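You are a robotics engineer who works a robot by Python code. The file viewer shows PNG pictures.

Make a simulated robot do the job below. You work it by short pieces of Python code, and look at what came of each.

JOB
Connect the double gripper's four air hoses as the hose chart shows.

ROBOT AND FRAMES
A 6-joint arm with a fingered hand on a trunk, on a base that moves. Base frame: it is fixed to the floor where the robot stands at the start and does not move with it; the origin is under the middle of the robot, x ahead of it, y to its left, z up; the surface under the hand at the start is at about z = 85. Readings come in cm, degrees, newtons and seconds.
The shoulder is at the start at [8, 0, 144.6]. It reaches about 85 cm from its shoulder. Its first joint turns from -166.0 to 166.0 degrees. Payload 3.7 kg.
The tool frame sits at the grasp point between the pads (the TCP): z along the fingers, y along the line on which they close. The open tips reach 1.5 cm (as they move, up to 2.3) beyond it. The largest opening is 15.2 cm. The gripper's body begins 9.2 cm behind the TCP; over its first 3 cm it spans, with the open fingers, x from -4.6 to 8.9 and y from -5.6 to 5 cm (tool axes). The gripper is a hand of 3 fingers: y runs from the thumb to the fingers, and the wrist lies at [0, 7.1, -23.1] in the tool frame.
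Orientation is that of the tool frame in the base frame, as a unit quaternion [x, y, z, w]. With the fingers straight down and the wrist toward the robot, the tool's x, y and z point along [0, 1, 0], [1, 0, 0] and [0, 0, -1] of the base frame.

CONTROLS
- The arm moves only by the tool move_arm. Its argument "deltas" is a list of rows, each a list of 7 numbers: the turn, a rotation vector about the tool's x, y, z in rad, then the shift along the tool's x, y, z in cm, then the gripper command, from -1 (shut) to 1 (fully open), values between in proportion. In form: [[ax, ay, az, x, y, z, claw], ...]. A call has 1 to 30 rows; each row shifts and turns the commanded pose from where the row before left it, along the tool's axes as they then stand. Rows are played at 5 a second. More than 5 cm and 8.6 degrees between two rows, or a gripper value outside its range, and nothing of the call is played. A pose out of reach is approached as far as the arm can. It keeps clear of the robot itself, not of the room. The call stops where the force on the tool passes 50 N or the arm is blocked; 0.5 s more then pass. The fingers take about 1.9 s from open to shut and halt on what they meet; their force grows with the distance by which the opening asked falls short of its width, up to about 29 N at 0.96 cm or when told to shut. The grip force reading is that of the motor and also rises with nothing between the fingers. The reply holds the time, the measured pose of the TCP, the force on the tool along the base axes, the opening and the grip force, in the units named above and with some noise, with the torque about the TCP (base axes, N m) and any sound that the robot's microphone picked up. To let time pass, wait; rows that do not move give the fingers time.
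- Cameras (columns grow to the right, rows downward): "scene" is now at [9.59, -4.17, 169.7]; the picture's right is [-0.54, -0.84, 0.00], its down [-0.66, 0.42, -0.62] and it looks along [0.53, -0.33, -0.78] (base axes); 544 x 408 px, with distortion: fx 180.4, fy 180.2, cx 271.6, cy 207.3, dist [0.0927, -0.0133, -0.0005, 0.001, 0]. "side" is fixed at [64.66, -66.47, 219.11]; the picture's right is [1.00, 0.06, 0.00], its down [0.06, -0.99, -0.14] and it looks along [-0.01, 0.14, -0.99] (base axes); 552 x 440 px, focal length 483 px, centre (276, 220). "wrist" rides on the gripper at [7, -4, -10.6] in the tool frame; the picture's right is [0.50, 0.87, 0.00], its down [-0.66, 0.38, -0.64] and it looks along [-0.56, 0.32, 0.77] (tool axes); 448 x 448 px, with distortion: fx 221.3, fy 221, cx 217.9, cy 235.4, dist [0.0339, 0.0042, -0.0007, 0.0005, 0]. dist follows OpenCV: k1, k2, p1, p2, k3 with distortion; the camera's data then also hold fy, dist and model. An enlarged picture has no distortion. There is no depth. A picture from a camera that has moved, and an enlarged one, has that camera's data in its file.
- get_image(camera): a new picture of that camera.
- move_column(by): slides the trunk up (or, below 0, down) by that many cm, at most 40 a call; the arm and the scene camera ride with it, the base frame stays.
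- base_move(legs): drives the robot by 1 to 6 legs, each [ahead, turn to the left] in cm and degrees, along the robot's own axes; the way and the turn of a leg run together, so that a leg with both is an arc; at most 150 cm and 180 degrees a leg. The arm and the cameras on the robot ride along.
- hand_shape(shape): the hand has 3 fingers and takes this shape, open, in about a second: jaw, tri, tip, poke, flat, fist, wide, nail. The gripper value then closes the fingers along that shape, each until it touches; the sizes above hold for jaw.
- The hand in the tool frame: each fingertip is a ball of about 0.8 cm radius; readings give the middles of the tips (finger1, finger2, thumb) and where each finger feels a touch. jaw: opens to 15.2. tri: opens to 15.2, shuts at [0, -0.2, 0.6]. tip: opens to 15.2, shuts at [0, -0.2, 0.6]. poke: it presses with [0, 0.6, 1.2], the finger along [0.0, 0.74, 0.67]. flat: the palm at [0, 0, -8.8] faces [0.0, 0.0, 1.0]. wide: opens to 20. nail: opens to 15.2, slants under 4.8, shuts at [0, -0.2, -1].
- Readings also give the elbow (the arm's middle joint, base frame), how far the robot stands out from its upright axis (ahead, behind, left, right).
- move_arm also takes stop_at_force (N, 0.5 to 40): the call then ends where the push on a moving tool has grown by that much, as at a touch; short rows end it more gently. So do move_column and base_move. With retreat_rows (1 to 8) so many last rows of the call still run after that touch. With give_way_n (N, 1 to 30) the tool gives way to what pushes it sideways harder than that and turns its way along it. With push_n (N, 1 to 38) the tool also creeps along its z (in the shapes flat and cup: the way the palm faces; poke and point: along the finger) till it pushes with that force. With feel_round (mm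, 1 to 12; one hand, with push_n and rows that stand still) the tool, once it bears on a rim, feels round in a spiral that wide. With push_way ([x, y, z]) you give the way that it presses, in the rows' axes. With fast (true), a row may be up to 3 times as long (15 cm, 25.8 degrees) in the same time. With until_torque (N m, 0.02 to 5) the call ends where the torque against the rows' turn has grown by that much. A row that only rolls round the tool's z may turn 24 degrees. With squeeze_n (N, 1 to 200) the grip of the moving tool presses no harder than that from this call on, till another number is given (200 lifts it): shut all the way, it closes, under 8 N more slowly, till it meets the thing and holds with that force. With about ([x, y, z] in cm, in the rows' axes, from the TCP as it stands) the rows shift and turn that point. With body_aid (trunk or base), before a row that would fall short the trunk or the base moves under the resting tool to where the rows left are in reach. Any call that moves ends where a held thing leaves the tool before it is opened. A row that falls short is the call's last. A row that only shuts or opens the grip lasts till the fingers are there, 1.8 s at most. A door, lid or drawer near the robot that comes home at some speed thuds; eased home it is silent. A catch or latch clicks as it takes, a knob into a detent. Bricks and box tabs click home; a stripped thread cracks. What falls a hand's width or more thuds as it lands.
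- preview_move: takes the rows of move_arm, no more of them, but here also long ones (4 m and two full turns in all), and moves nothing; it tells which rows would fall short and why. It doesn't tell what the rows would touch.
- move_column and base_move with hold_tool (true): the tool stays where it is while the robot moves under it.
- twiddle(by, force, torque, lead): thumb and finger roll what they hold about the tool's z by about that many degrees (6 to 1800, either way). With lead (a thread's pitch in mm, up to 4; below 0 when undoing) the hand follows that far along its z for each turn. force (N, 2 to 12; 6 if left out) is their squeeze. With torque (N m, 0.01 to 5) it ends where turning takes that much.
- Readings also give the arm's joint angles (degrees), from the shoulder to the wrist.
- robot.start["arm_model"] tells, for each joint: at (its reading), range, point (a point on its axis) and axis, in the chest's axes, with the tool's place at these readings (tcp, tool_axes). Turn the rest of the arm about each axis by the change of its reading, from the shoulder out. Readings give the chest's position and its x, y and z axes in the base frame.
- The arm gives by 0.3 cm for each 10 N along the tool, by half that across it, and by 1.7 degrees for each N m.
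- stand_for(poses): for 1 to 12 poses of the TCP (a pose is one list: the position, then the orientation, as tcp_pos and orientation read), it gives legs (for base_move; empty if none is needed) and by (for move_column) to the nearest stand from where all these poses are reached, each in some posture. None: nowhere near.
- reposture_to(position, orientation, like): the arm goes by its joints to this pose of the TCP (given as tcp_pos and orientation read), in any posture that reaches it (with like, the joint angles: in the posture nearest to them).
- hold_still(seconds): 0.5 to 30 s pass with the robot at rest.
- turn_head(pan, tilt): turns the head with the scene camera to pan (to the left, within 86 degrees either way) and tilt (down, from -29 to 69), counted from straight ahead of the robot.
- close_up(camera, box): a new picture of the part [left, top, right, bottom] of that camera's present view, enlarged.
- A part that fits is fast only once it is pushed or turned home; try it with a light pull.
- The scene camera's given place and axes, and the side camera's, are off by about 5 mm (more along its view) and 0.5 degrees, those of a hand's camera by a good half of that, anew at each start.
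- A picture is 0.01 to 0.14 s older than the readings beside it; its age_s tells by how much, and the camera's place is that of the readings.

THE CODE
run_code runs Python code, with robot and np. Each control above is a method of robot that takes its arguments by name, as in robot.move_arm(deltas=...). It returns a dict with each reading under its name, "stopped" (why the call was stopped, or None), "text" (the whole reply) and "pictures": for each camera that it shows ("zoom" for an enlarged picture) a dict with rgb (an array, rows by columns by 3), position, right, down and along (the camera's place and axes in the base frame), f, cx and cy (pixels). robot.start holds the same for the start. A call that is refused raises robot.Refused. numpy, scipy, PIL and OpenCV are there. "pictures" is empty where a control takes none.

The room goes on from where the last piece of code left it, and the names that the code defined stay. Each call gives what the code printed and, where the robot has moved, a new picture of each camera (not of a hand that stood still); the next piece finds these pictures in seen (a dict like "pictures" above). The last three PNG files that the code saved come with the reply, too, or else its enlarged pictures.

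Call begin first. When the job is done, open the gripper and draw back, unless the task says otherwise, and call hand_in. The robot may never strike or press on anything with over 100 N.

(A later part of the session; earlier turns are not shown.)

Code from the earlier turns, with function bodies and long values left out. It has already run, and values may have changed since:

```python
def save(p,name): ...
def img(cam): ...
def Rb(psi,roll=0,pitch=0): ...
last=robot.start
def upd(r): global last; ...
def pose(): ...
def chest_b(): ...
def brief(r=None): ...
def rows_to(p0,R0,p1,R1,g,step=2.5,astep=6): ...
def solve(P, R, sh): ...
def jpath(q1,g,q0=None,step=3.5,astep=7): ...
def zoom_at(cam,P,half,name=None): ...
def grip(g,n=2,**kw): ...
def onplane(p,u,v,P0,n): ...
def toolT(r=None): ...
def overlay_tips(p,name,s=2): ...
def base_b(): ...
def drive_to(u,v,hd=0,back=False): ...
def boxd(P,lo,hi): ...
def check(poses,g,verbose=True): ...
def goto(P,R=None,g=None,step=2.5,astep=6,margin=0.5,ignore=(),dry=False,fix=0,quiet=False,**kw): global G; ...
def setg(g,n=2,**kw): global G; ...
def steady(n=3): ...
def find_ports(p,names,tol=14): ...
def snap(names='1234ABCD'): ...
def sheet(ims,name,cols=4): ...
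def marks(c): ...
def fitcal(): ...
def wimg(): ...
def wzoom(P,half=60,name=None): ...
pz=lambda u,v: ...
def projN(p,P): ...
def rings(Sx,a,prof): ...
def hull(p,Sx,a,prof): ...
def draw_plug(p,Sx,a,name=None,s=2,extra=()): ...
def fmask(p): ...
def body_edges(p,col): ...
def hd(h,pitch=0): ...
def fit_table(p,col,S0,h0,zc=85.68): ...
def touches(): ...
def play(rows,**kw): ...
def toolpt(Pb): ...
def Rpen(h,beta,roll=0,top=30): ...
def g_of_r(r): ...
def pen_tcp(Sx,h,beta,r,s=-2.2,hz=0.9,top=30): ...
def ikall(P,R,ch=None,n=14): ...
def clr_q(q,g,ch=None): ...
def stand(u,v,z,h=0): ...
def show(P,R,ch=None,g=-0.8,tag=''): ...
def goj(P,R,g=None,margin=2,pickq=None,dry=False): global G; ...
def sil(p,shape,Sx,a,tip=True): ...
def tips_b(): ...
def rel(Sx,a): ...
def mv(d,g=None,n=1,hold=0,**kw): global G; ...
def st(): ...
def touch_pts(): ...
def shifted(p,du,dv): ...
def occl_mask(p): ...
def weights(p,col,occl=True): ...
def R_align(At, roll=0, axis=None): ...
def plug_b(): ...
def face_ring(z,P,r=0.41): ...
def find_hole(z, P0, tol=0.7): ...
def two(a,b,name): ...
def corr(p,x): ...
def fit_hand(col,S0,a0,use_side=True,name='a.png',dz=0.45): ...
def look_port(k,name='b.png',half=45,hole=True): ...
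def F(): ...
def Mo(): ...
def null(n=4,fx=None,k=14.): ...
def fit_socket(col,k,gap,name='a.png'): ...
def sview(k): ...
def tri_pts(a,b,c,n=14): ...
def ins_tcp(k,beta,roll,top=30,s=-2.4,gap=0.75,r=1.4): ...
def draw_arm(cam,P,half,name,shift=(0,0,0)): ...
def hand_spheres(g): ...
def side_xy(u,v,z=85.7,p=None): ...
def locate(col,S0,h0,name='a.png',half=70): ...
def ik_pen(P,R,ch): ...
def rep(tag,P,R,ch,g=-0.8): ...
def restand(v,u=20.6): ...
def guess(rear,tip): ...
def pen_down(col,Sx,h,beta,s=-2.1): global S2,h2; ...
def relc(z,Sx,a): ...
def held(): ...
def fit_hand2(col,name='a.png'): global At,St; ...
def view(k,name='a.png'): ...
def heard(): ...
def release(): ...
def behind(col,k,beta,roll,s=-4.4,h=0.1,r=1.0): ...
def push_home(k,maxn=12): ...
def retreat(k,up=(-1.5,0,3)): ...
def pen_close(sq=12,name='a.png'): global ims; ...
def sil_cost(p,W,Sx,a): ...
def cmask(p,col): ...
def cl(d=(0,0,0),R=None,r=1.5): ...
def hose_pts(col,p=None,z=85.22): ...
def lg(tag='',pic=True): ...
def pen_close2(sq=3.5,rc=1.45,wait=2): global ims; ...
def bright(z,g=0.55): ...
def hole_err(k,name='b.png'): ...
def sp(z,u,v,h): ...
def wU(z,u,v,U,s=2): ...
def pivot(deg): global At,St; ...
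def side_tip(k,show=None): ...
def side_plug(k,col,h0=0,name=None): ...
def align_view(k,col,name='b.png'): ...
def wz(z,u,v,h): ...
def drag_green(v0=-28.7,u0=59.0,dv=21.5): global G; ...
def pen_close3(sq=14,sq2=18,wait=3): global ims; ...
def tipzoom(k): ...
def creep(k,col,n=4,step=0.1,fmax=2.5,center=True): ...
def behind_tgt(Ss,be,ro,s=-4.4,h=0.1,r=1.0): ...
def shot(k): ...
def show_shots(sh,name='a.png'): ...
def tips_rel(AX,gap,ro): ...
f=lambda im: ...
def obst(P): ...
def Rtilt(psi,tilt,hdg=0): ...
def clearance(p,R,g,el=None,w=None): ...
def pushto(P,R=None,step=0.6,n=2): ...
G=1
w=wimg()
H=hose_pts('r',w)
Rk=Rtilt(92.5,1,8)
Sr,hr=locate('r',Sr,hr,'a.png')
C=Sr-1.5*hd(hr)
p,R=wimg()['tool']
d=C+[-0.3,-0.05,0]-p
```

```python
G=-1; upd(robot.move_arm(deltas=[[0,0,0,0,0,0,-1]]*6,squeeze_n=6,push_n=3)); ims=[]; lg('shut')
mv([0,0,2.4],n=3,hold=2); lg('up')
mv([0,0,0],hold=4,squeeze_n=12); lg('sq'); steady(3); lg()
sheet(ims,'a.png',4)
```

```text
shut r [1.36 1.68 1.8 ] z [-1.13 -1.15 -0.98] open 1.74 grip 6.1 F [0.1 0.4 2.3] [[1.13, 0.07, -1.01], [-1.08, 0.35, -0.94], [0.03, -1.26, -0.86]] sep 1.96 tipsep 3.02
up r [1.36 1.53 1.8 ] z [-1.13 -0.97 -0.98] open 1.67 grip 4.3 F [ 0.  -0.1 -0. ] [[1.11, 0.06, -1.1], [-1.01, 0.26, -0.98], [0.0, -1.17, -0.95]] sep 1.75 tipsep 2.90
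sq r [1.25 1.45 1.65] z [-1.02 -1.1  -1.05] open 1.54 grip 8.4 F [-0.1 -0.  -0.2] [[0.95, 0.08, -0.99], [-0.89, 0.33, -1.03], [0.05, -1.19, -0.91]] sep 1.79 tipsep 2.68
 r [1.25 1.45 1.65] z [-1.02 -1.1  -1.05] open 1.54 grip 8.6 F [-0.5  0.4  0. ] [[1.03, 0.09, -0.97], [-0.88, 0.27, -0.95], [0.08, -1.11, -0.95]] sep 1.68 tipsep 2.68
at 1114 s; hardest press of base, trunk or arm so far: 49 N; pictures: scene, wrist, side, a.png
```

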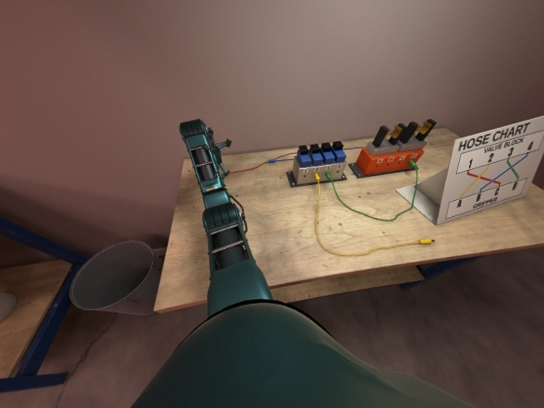

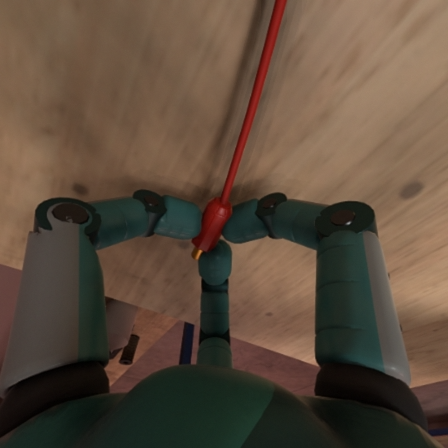

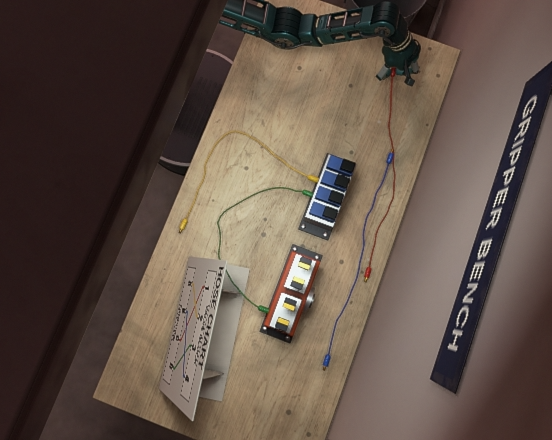

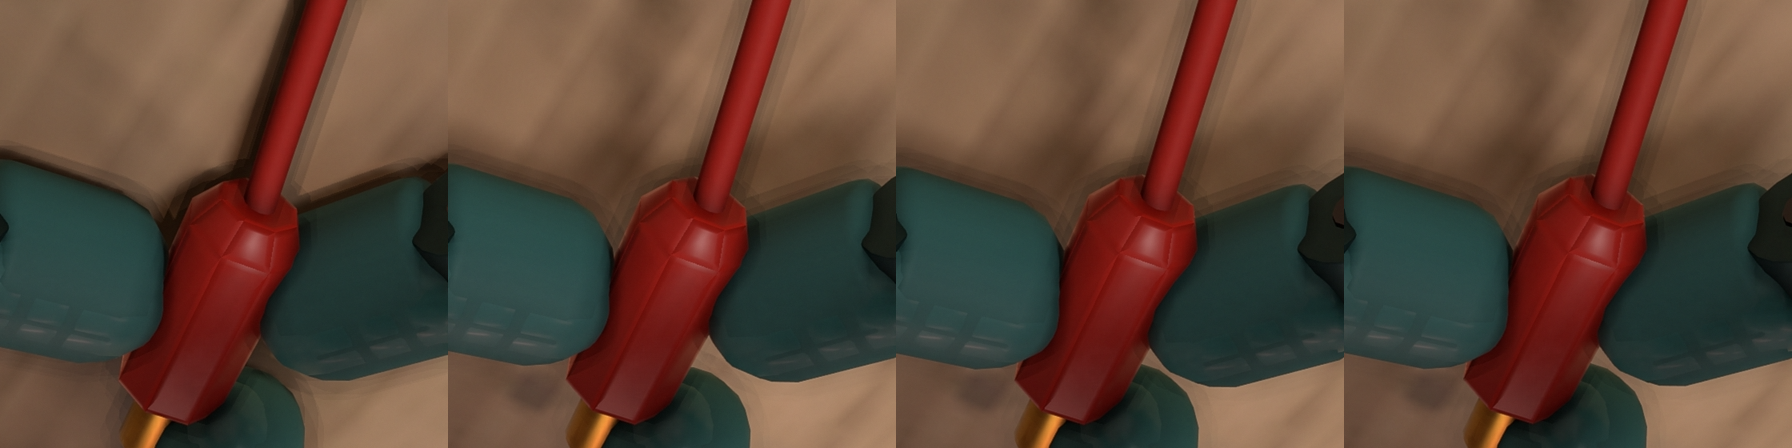

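```python
goto([88,36,95],Rtilt(85,3,8),step=1.5)
print(held(),F())
upd(robot.move_column(by=10)); print(held(),F(),last['stopped'])
zoom_at('side',[96,-5,86],110,'a.png');
```

```text
check: ikerr 0.00 qend [ -22.   68.    0.   63.  -18.  -91. -159.] {'table': (1.5, 0)}
t 1116.7 tcp [87.985 36.202 95.05 ] psi 85.2 z [ 0.051  0.006 -0.999] F [ 0.113 -0.698 -0.4  ] open 1.49 grip 8.4 q [-22.5, 68.1, 0.0, 61.8, -17.7, -90.2, -159.3]  
   > touch: [[0.99, 0.12, -1.02], [-0.92, 0.34, -1.01], [0.1, -1.09, -1.1]]
   > joints allow a turn about the tool's z of: [50.0, -10.0]
   > hardest press of base, trunk or arm so far: 49 N
   > stops so far: 1
   held 8.4 1.49
None [ 0.113 -0.698 -0.4  ]
   held 8.5 1.49
None [ 0.167  0.471 -0.2  ] None
at 1119 s; hardest press of base, trunk or arm so far: 49 N; pictures: scene, wrist, side, a.png
```

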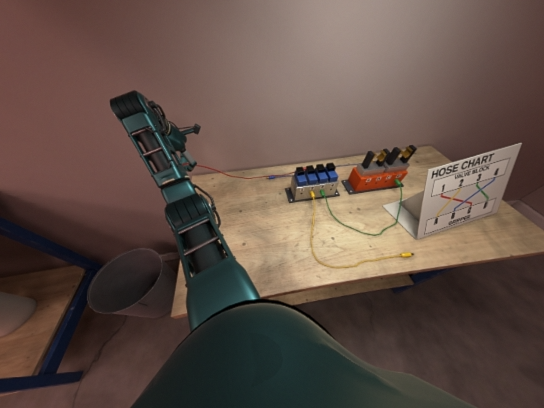

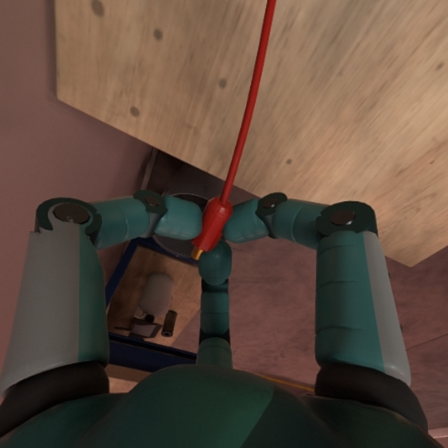

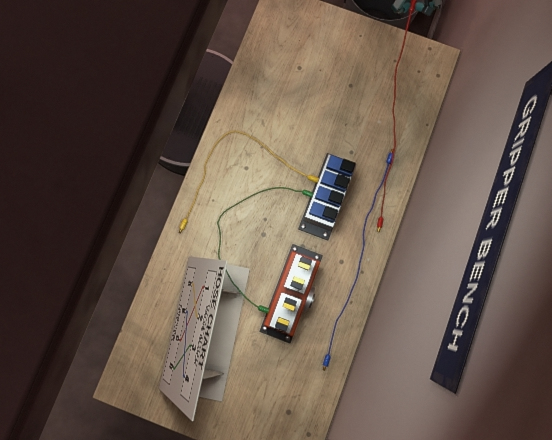

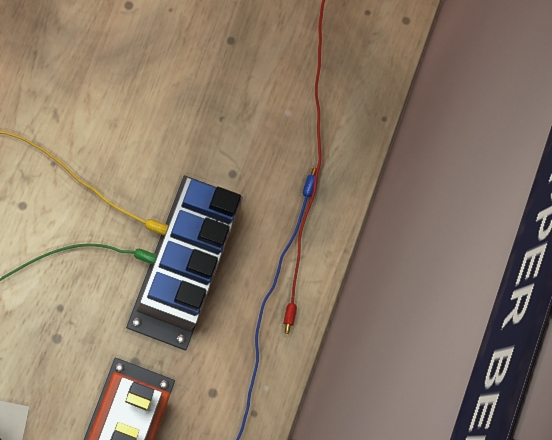

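```python
upd(robot.move_column(by=10.5)); held(); print(F(),last['stopped'])
goto([83,38,120],Rtilt(85,10,8),step=1.5)
zoom_at('side',[90,5,86],110,'a.png');
```

```text
held 8.0 1.5
[-1.271 -0.291 -0.3  ] None
  check: ikerr 0.00 qend [ -27.   63.    0.   85.  -23. -101. -161.] {}
t 1122.2 tcp [ 82.888  37.872 120.09 ] psi 85.5 z [ 0.175  0.031 -0.984] F [-0.567  0.138 -0.3  ] open 1.5 grip 8.3 q [-27.1, 63.2, 0.0, 85.4, -22.4, -101.7, -161.6]  
   > touch: [[0.97, 0.13, -1.04], [-0.98, 0.35, -0.98], [0.18, -1.07, -1.0]]
   > joints allow a turn about the tool's z of: [50.0, -10.0]
   > hardest press of base, trunk or arm so far: 49 N
   > stops so far: 1
at 1122 s; hardest press of base, trunk or arm so far: 49 N; pictures: scene, wrist, side, a.png
```

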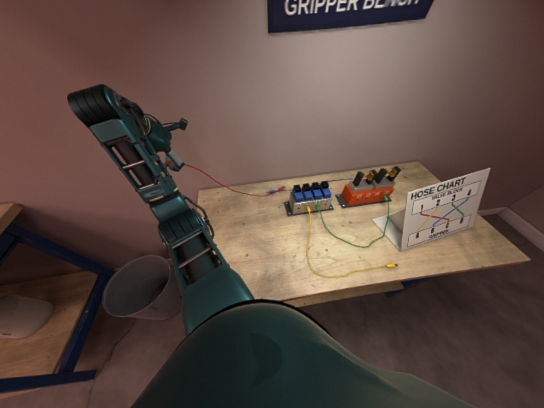

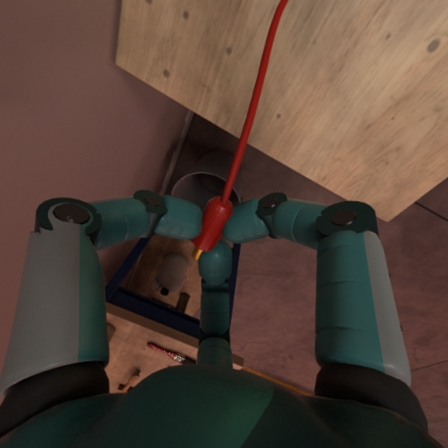

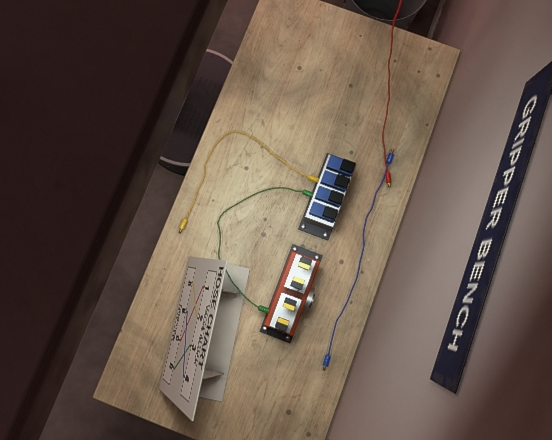

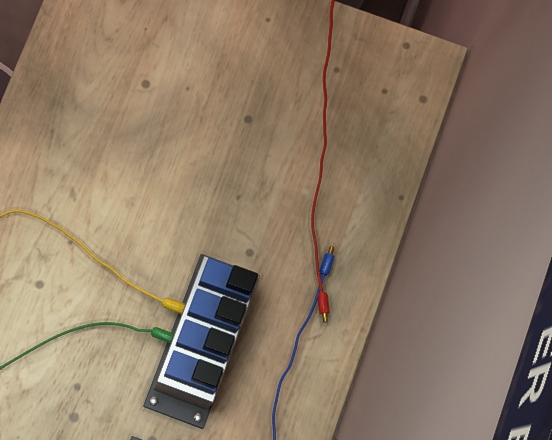

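```python
upd(robot.move_column(by=8)); held(); print(F(),last['stopped'])
goto([70,43,128],Rtilt(85,10,20),step=1.5)
zoom_at('side',[85,10,86],110,'a.png');
```

```text
held 8.6 1.45
[ 0.376 -0.197  0.2  ] None
  check: ikerr 1.96 qend [ -41.   56.    0.  108.  -35. -115. -163.] {}
Traceback (most recent call last):
  File "code204", line 2, in <module>
    goto([70,43,128],Rtilt(85,10,20),step=1.5)
    ~~~~^^^^^^^^^^^^^^^^^^^^^^^^^^^^^^^^^^^^^^
  File "code19", line 42, in goto
    if e>0.6: raise RuntimeError('reach %.2f'%e)
              ^^^^^^^^^^^^^^^^^^^^^^^^^^^^^^^^^^
RuntimeError: reach 1.96
at 1124 s; hardest press of base, trunk or arm so far: 49 N; pictures: scene, wrist, side
```

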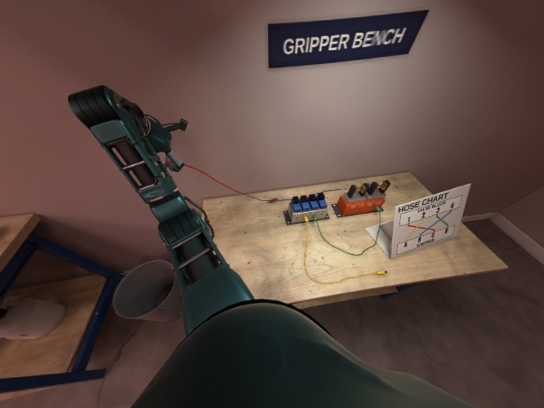

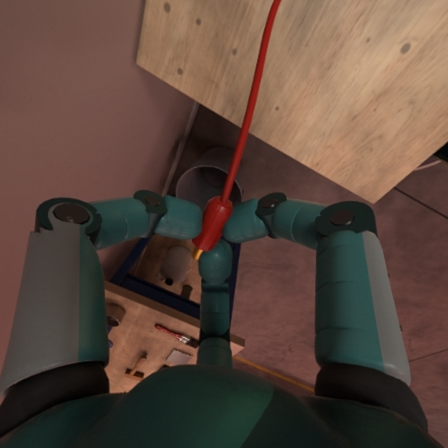

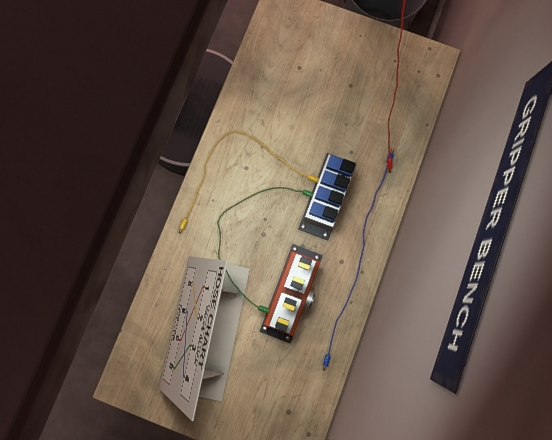

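```python
goto([66,40,128],Rtilt(85,24,25),step=1.2); held()
zoom_at('side',[85,10,86],110,'a.png');
```

```text
check: ikerr 1.55 qend [ -44.   46.    0.  133.  -40. -115. -166.] {}
Traceback (most recent call last):
  File "code205", line 1, in <module>
    goto([66,40,128],Rtilt(85,24,25),step=1.2); held()
    ~~~~^^^^^^^^^^^^^^^^^^^^^^^^^^^^^^^^^^^^^^
  File "code19", line 42, in goto
    if e>0.6: raise RuntimeError('reach %.2f'%e)
              ^^^^^^^^^^^^^^^^^^^^^^^^^^^^^^^^^^
RuntimeError: reach 1.55
at 1124 s; hardest press of base, trunk or arm so far: 49 N; pictures: none, as the robot has not moved
```

```python
goto([76,41,123],Rtilt(85,12,20),step=1.2); 
upd(robot.move_column(by=6)); held(); print(chest_b()[0],pose()[0])
goto([66,40,125],Rtilt(85,15,25),step=1.2); held()
zoom_at('side',[85,10,86],110,'a.png');
```

```text
check: ikerr 0.00 qend [ -34.   50.    0.  103.  -27. -106. -158.] {}
t 1127.1 tcp [ 75.832  40.953 123.1  ] psi 85.3 z [ 0.195  0.067 -0.978] F [-0.59   0.549 -1.1  ] open 1.45 grip 8.7 q [-34.3, 50.6, 0.0, 103.0, -27.6, -106.2, -158.3]  
   > touch: [[1.07, 0.18, -1.0], [-0.9, 0.31, -1.01], [0.06, -1.15, -0.99]]
   > joints allow a turn about the tool's z of: [30.0, -20.0]
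   > hardest press of base, trunk or arm so far: 49 N
   > stops so far: 1
   held 8.5 1.44
[ 20.587  15.619 147.6  ] [ 75.935  41.059 129.09 ]
  check: ikerr 0.00 qend [ -42.   35.    0.  127.  -34. -113. -159.] {}
t 1131.0 tcp [ 66.187  39.908 124.91 ] psi 85.9 z [ 0.232  0.111 -0.966] F [-0.477 -0.149 -0.1  ] open 1.44 grip 8.1 q [-41.5, 35.5, 0.0, 127.6, -33.9, -113.1, -158.9]  
   > touch: [[0.99, 0.15, -1.0], [-0.91, 0.34, -0.98], [0.09, -1.08, -0.93]]
   > joints allow a turn about the tool's z of: [10.0, -20.0]
   > hardest press of base, trunk or arm so far: 49 N
   > stops so far: 1
   held 8.1 1.44
at 1131 s; hardest press of base, trunk or arm so far: 49 N; pictures: scene, wrist, side, a.png
```

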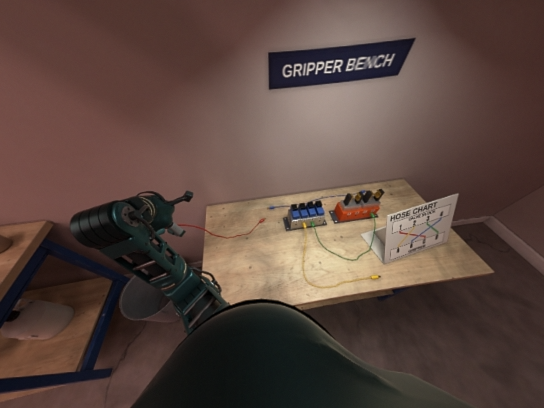

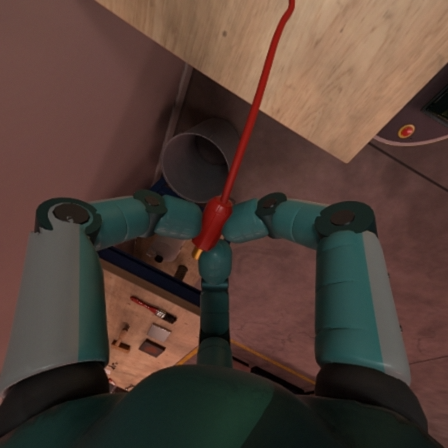

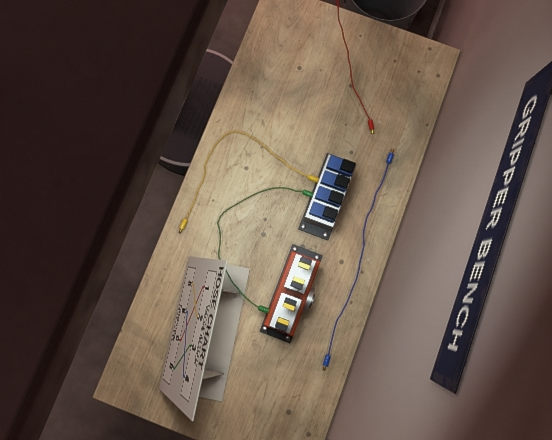

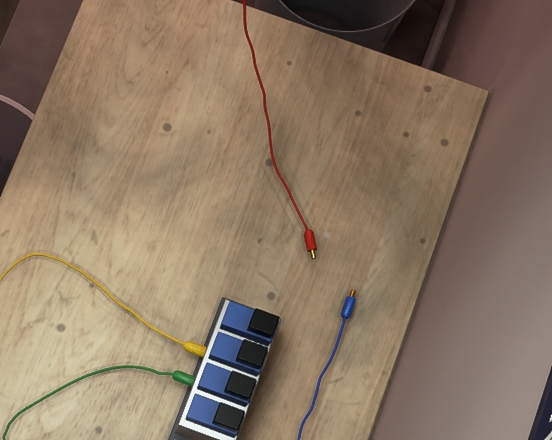

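```python
goto([59,39,120],Rtilt(80,18,30),step=1.2,quiet=True); held()
zoom_at('side',[80,15,86],110,'b.png')
upd(robot.move_column(by=-6)); held()
goto([56,35,104],Rtilt(72,10,30),step=1.2); held()
zoom_at('side',[80,15,86],110,'a.png');
```

```text
held 8.3 1.44
   held 8.4 1.48
  check: ikerr 0.00 qend [ -49.    5.    0.  135.  -41. -107. -135.] {}
t 1137.5 tcp [ 56.121  34.866 104.07 ] psi 72.1 z [ 0.147  0.089 -0.985] F [-0.042 -0.537 -0.6  ] open 1.49 grip 8.8 q [-48.2, 5.5, 0.0, 135.2, -40.7, -106.6, -135.2]  
   > touch: [[0.96, 0.1, -1.03], [-0.9, 0.27, -1.06], [0.08, -1.12, -0.98]]
   > joints allow a turn about the tool's z of: [10.0, -40.0]
   > hardest press of base, trunk or arm so far: 49 N
   > stops so far: 1
   held 8.8 1.49
at 1137 s; hardest press of base, trunk or arm so far: 49 N; pictures: scene, wrist, side, b.png, a.png
```

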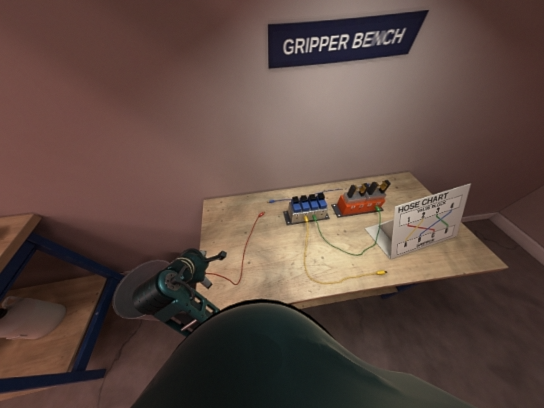

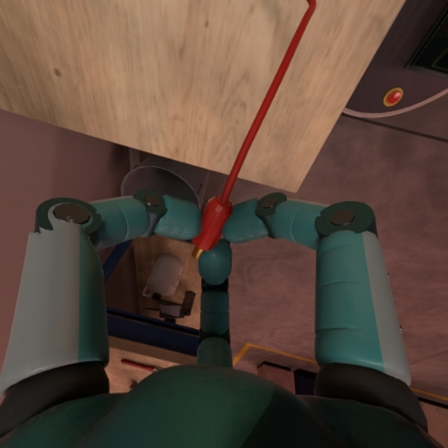

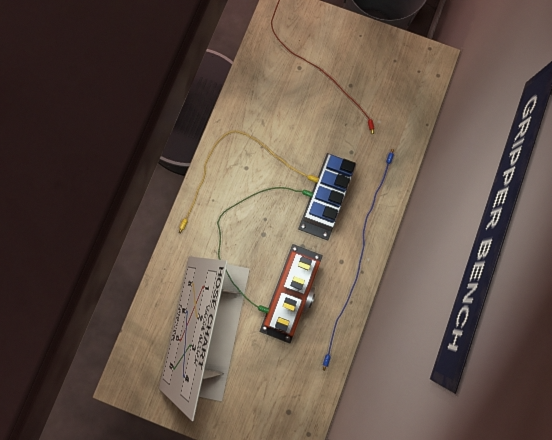

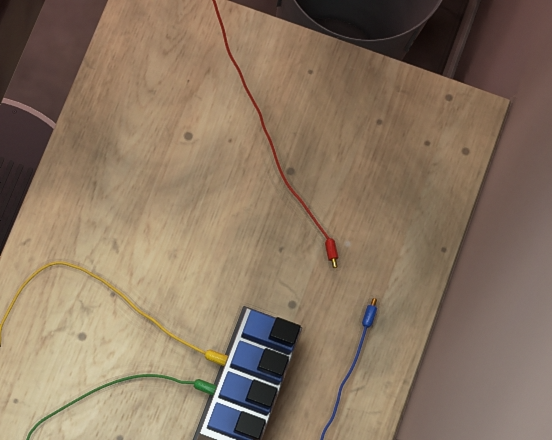

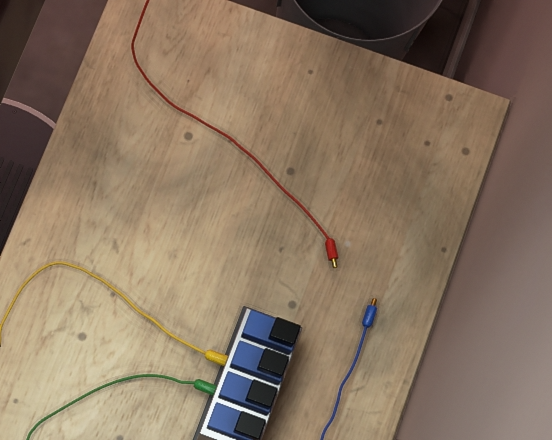

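```python
S=img('side'); Sg,hg=guess((370.5,120),(372.3,134))
for cz in (133.5,128,122):
    rep(str(cz),pen_tcp(Sg,hg,46,1.9,-2.15,hz=0.5),Rpen(hg,46),stand(20.5,15.6,cz,-0.5),g=g_of_r(2.4))
rep('port stand',pen_tcp(Sg,hg,46,1.9,-2.15,hz=0.5),Rpen(hg,46),stand(20.8,-3.3,133.5,-0.5),g=g_of_r(2.4))
for h in (60,75,90,100):
    for st in (15.6,-3.3):
        rep('second plug h%d stand %.0f'%(h,st),pen_tcp(np.array([70,8,85.68]),h,46,1.9,-2.15,hz=0.5),Rpen(h,46),stand(20.8,st,133.5,-0.5),g=g_of_r(2.4))
```

```text
guess [90.706  8.318 85.68 ] -63.89462753279793
   133.5 (array([ -5.,  38.,   0.,  52.,  -5., -52., 117.]), {'table': (-0.5, 4)})
   128 (array([ -5.,  38.,   0.,  65.,  -5., -64., 115.]), {'table': (-0.5, 4)})
   122 (array([ -5.,  40.,   0.,  74.,  -4., -75., 114.]), {'table': (-0.5, 4)})
   port stand None
   second plug h60 stand 16 None
   second plug h60 stand -3 None
   second plug h75 stand 16 None
   second plug h75 stand -3 None
   second plug h90 stand 16 None
   second plug h90 stand -3 None
   second plug h100 stand 16 None
   second plug h100 stand -3 None
at 1137 s; hardest press of base, trunk or arm so far: 49 N; pictures: none, as the robot has not moved
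```

```python
upd(robot.move_column(by=-8)); held()
goto([62,34,92],Rtilt(60,2,30),step=1.2,quiet=True)
goto([65,33,86.3],Rb(50),step=1.0,ignore=('table',),quiet=True)
mv([0,0,-1.8],n=10,stop_at_force=2.5); print(last['stopped'] is not None,pose()[0],F())
mv([0,0,0.15],g_of_r(2.75),hold=5); mv([0,0,5],n=4)
goto([66,30,100],Rb(60),quiet=True)
upd(robot.hand_shape(shape='jaw')); G=1; mv([0,0,0],g_of_r(2.9),hold=5); brief()
zoom_at('side',[75,18,86],110,'a.png');
```

```text
held 9.5 1.48
True [65.008 33.099 84.62 ] [-0.017  0.728 -0.2  ]
t 1154.1 tcp [66.147 30.081 99.97 ] psi 60.1 z [-0.002 -0.001 -1.   ] F [-0.83  -0.363 -0.2  ] open 4.29 grip 0.0 q [-30.0, 25.3, 0.0, 117.9, -37.7, -114.9, -145.4]  
   > mean force: [0.12, 0.0, -0.01]
   > joints allow a turn about the tool's z of: [0.0, -40.0]
   > hardest press of base, trunk or arm so far: 49 N
   > stops so far: 1
at 1154 s; hardest press of base, trunk or arm so far: 49 N; pictures: scene, wrist, side, a.png
```

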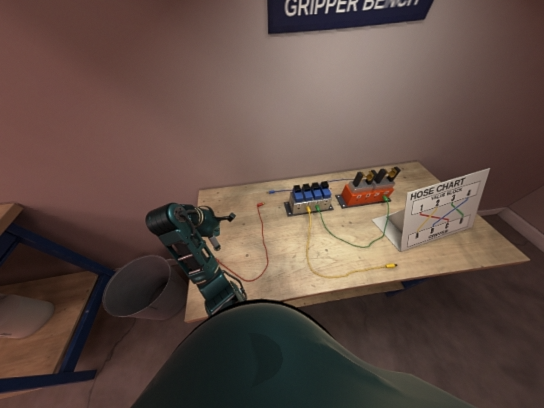

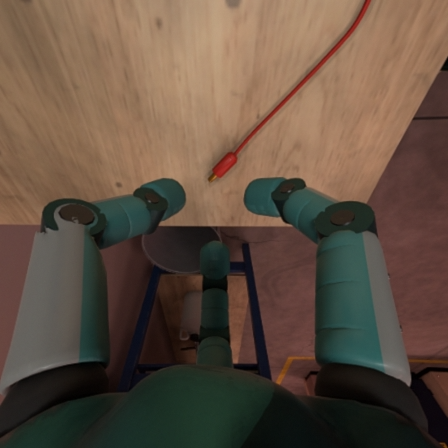

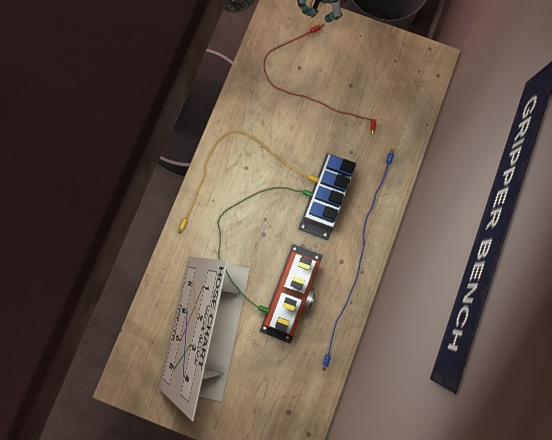

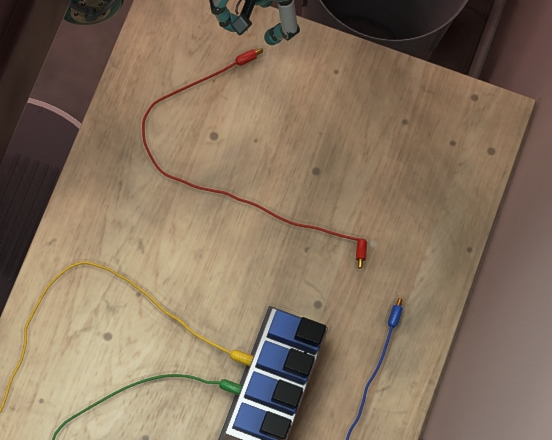

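```python
S=img('side'); z=zoom_at('side',[90,9,86],25,'b.png')
Sg,hg=guess((373.2,120),(372.7,134))
goj(None,None,pickq=[-10,50,0,95,-10,-95,-165])
goj(None,None,pickq=[-10,35,0,105,0,-90,90])
goto(pen_tcp(Sg,hg,46,1.9,-2.15)+[0,0,7],Rpen(hg,46),g=g_of_r(2.9))
Sr,hr=locate('r',Sg,hg,'a.png')
```

```text
guess [91.005  8.429 85.68 ] -72.9638193762335
  goj [ -10.   50.    0.   95.  -10.  -95. -165.] {}
t 1156.3 tcp [ 85.556  24.427 112.33 ] psi 82.0 z [ 0.187  0.075 -0.979] F [ 0.435 -0.388  0.2  ] open 4.29 grip 0.1 q [-10.3, 50.4, 0.0, 94.2, -10.4, -94.9, -164.7]  
   > joints allow a turn about the tool's z of: [60.0, -10.0]
   > hardest press of base, trunk or arm so far: 49 N
   > stops so far: 1
  goj [-10.  35.   0. 105.   0. -90.  90.] {}
t 1164.6 tcp [ 88.229  16.284 111.   ] psi -170.6 z [ 0.687 -0.533 -0.494] F [-0.083  0.603 -0.8  ] open 4.29 grip 0.2 q [-9.7, 34.8, 0.0, 105.3, 0.3, -90.1, 90.0]  
   > joints allow a turn about the tool's z of: [70.0, -40.0]
   > hardest press of base, trunk or arm so far: 49 N
   > stops so far: 1
  check: ikerr 0.00 qend [ -6.  43.   0.  58. -12. -64. 127.] {}
t 1166.6 tcp [90.365  9.963 94.42 ] psi 146.4 z [ 0.207 -0.669 -0.714] F [0.013 0.632 0.6  ] open 4.29 grip 0.0 q [-6.3, 43.1, 0.0, 59.5, -12.3, -65.0, 126.5]  
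   > joints allow a turn about the tool's z of: [30.0, -50.0]
   > hardest press of base, trunk or arm so far: 49 N
   > stops so far: 1
plug shoulder [89.873  9.715 85.68 ] heading -104.6 fill -0.01
at 1167 s; hardest press of base, trunk or arm so far: 49 N; pictures: scene, wrist, side, b.png, a.png
```

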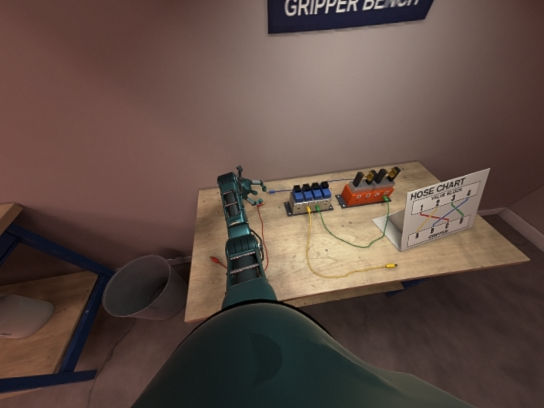

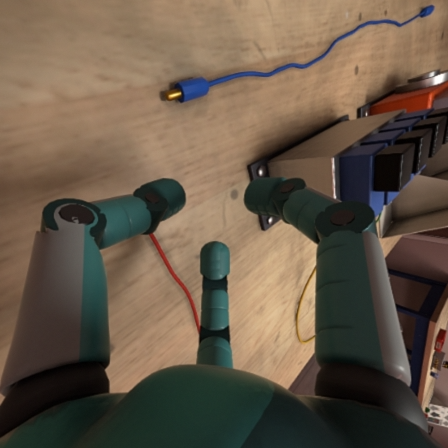

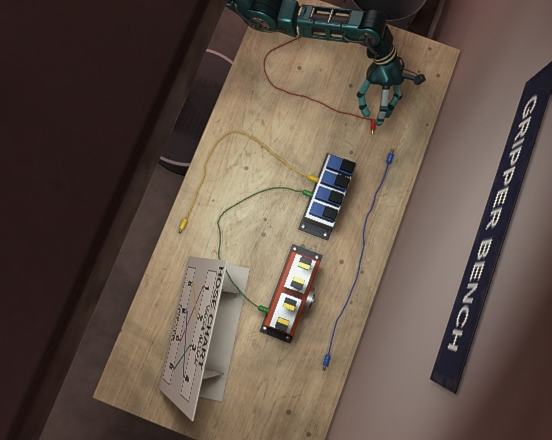

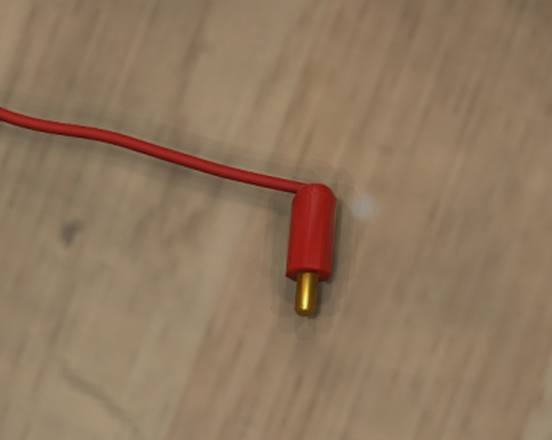

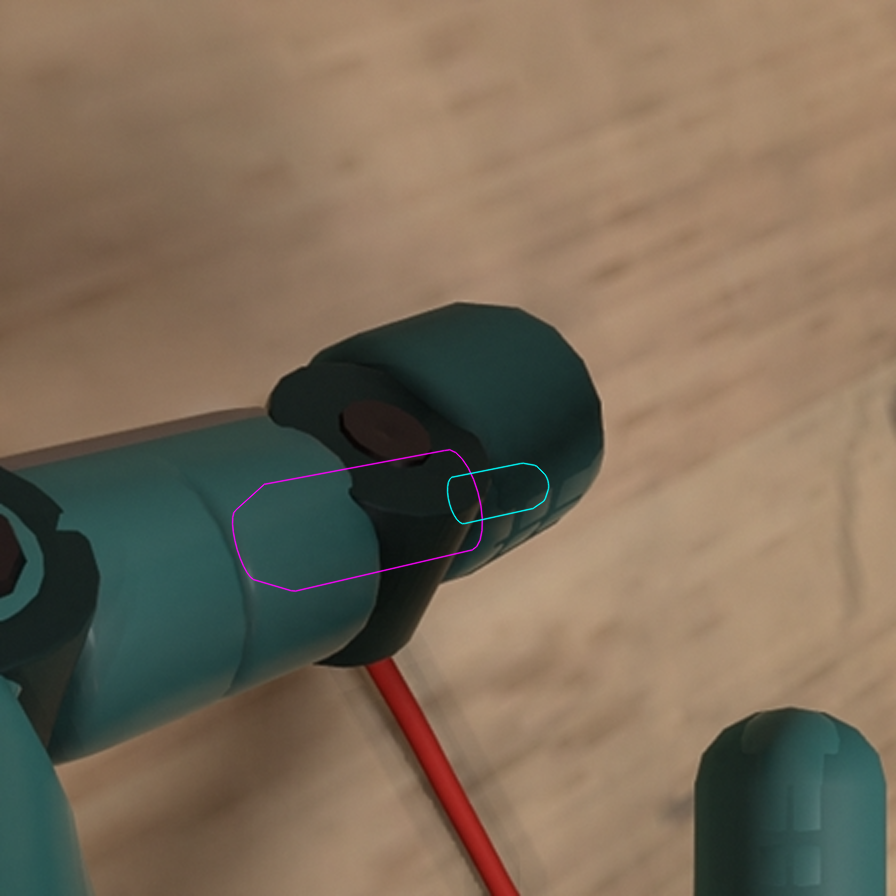

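```python
goto(pen_tcp(Sg,hg,46,1.9,-2.15)+[0,0,3.0],Rpen(hg,46),g=g_of_r(2.9),quiet=True)
Sr,hr=locate('r',Sg,hg,'a.png')
```

```text
plug shoulder [91.019  9.006 85.68 ] heading -75.3 fill 0.84
at 1168 s; hardest press of base, trunk or arm so far: 49 N; pictures: scene, wrist, side, a.png
```

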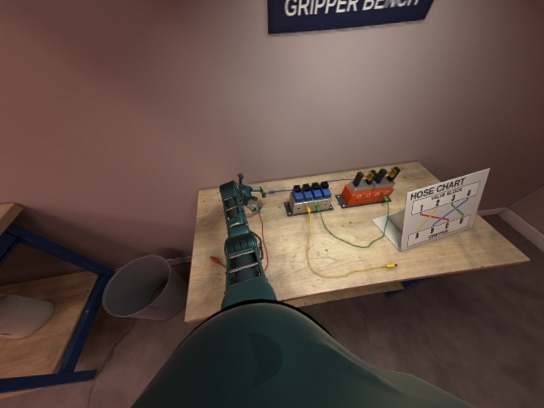

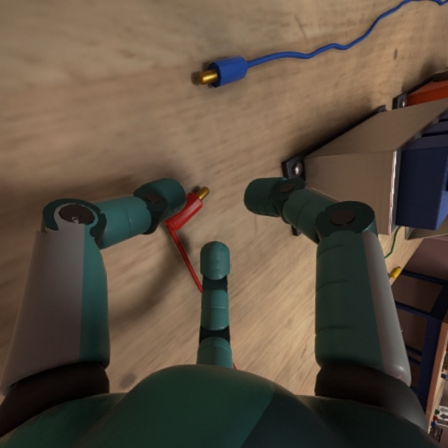

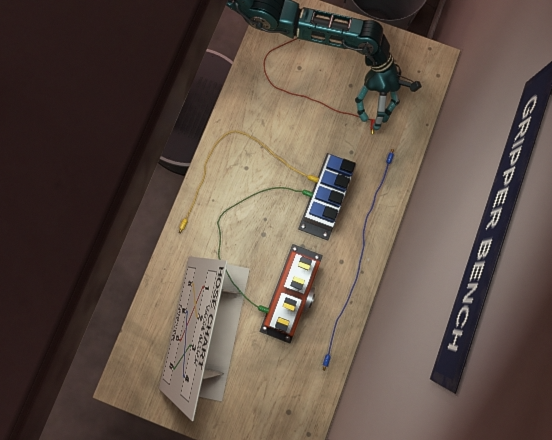

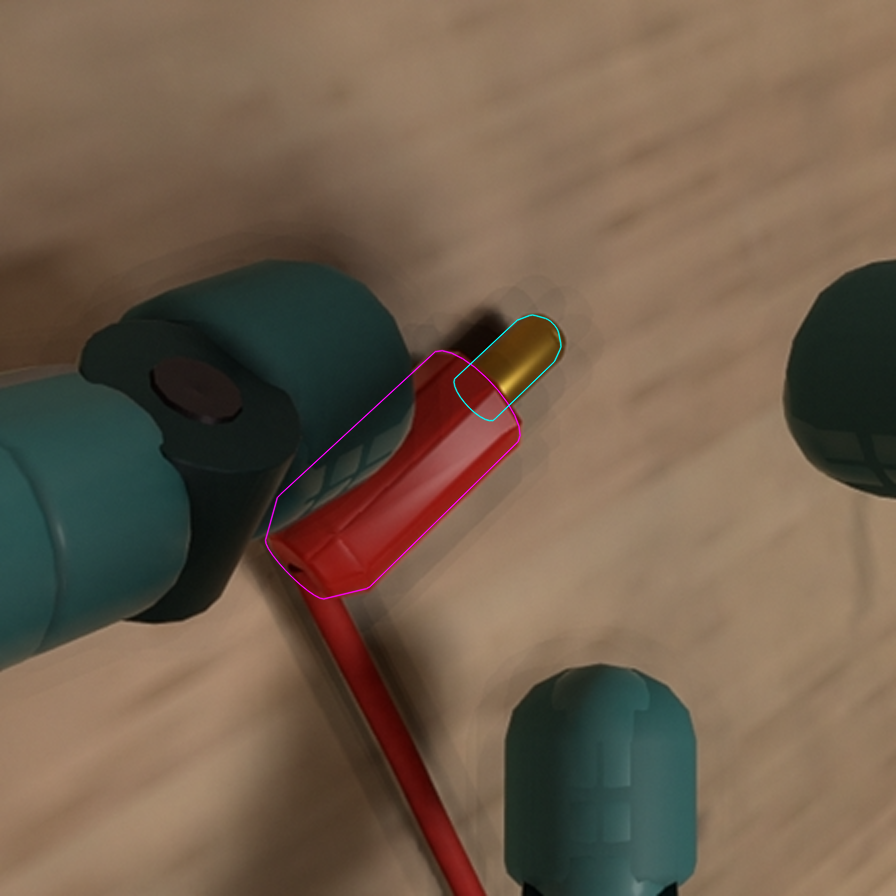

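```python
pen_down('r',Sr,hr,46,s=-2.15)
```

```text
plug shoulder [90.967  9.019 85.68 ] heading -75.7 fill 0.79
plug shoulder [90.985  9.083 85.68 ] heading -75.7 fill 0.42
stopped
plug shoulder [90.861  8.931 85.68 ] heading -75.7 fill 1.07
tips rel [[0.21, 0.05, 2.78], [-2.35, -2.11, 0.37], [-2.44, 2.02, 0.28]] [None, None, [-0.49, -2.46, 1.42]] [-0.327 -0.395  1.38 ]
at 1175 s; hardest press of base, trunk or arm so far: 49 N; pictures: scene, wrist, side, a.png
```

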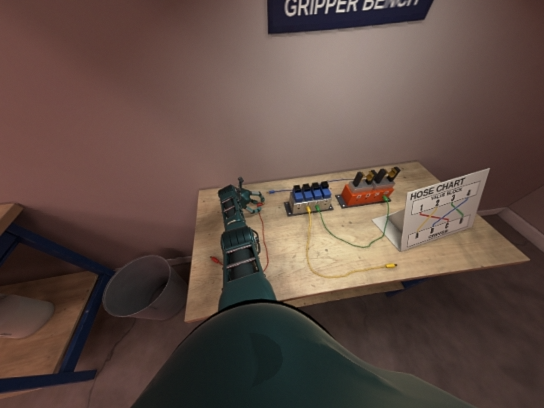

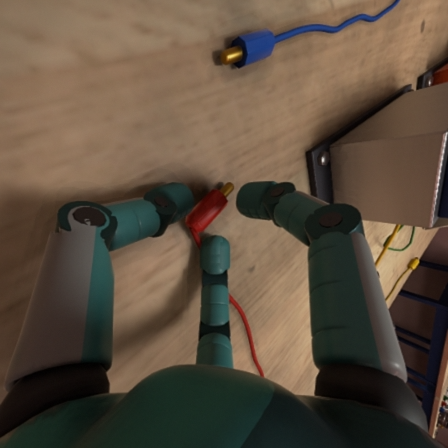

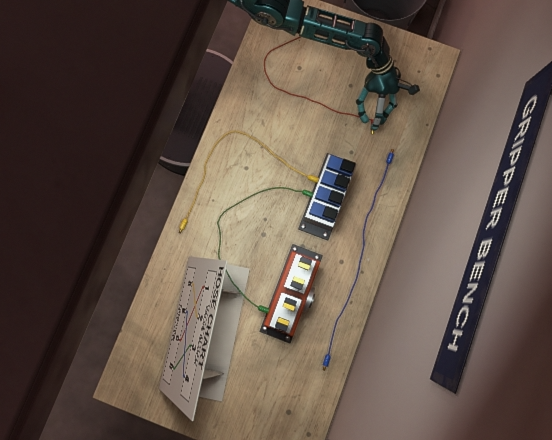

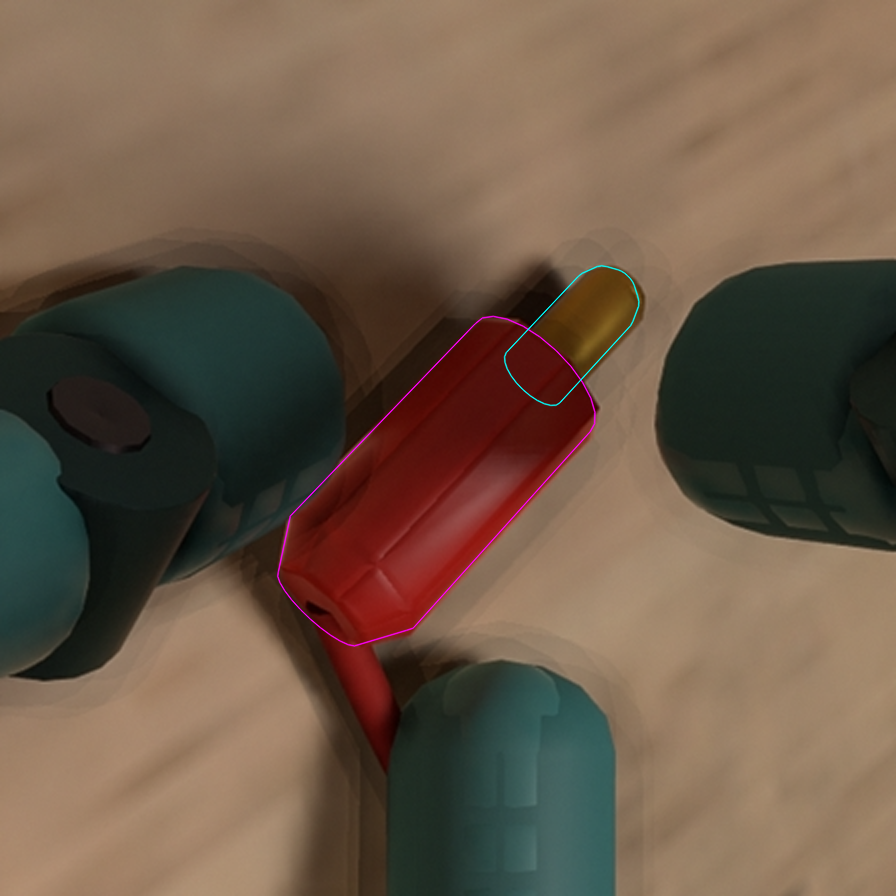

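```python
pen_close3()
```

```text
a r [1.17 1.4  1.73] z [0.42 0.52 0.42] open 1.85 grip 2.0 F [0.  0.2 1.1] [None, [-1.13, 0.23, 0.82], [-0.43, -1.13, 0.58]] sep 1.55 tipsep 2.73
[[-0.56, 0.0, 2.17], [-2.21, -1.35, 0.49], [-2.21, 1.43, 0.45]]
shut r [0.25 1.28 1.41] z [-0.08  0.55  0.52] open 1.55 grip 14.1 F [-0.7  0.8  4. ] [[-0.09, -0.01, 0.74], [-0.98, 0.09, 0.86], [-0.34, -1.01, 0.5]] sep 1.32 tipsep 2.32
up r [0.16 1.28 1.27] z [-0.11  0.55  0.4 ] open 1.5 grip 14.1 F [ 0.2 -0.5  0.1] [None, [-0.96, 0.07, 0.77], [-0.45, -0.92, 0.46]] sep 1.16 tipsep 2.23
 r [0.16 1.28 1.27] z [-0.11  0.55  0.4 ] open 1.5 grip 14.4 F [-0.2  0.1  0. ] [None, [-0.9, 0.08, 0.81], [-0.4, -0.9, 0.49]] sep 1.15 tipsep 2.23
sq2 r [0.03 1.28 1.23] z [-0.09  0.55  0.5 ] open 1.3 grip 18.7 F [-0.2  0.2 -0.1] [None, [-0.95, 0.18, 0.91], [-0.31, -0.82, 0.68]] sep 1.21 tipsep 2.20
 r [0.03 1.28 1.23] z [-0.09  0.55  0.5 ] open 1.3 grip 17.9 F [ 0.2  0.3 -0.2] [None, [-0.99, 0.07, 0.86], [-0.32, -0.81, 0.59]] sep 1.14 tipsep 2.20
 r [0.03 1.28 1.23] z [-0.09  0.55  0.5 ] open 1.3 grip 18.3 F [-0.   0.2  0. ] [None, [-1.03, 0.17, 0.97], [-0.3, -0.87, 0.65]] sep 1.31 tipsep 2.20
 r [0.03 1.28 1.23] z [-0.09  0.55  0.5 ] open 1.3 grip 17.5 F [-0.1  0.1 -0.2] [None, [-1.02, 0.12, 0.92], [-0.37, -0.79, 0.66]] sep 1.15 tipsep 2.20
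at 1197 s; hardest press of base, trunk or arm so far: 49 N; pictures: scene, wrist, side, a.png
```

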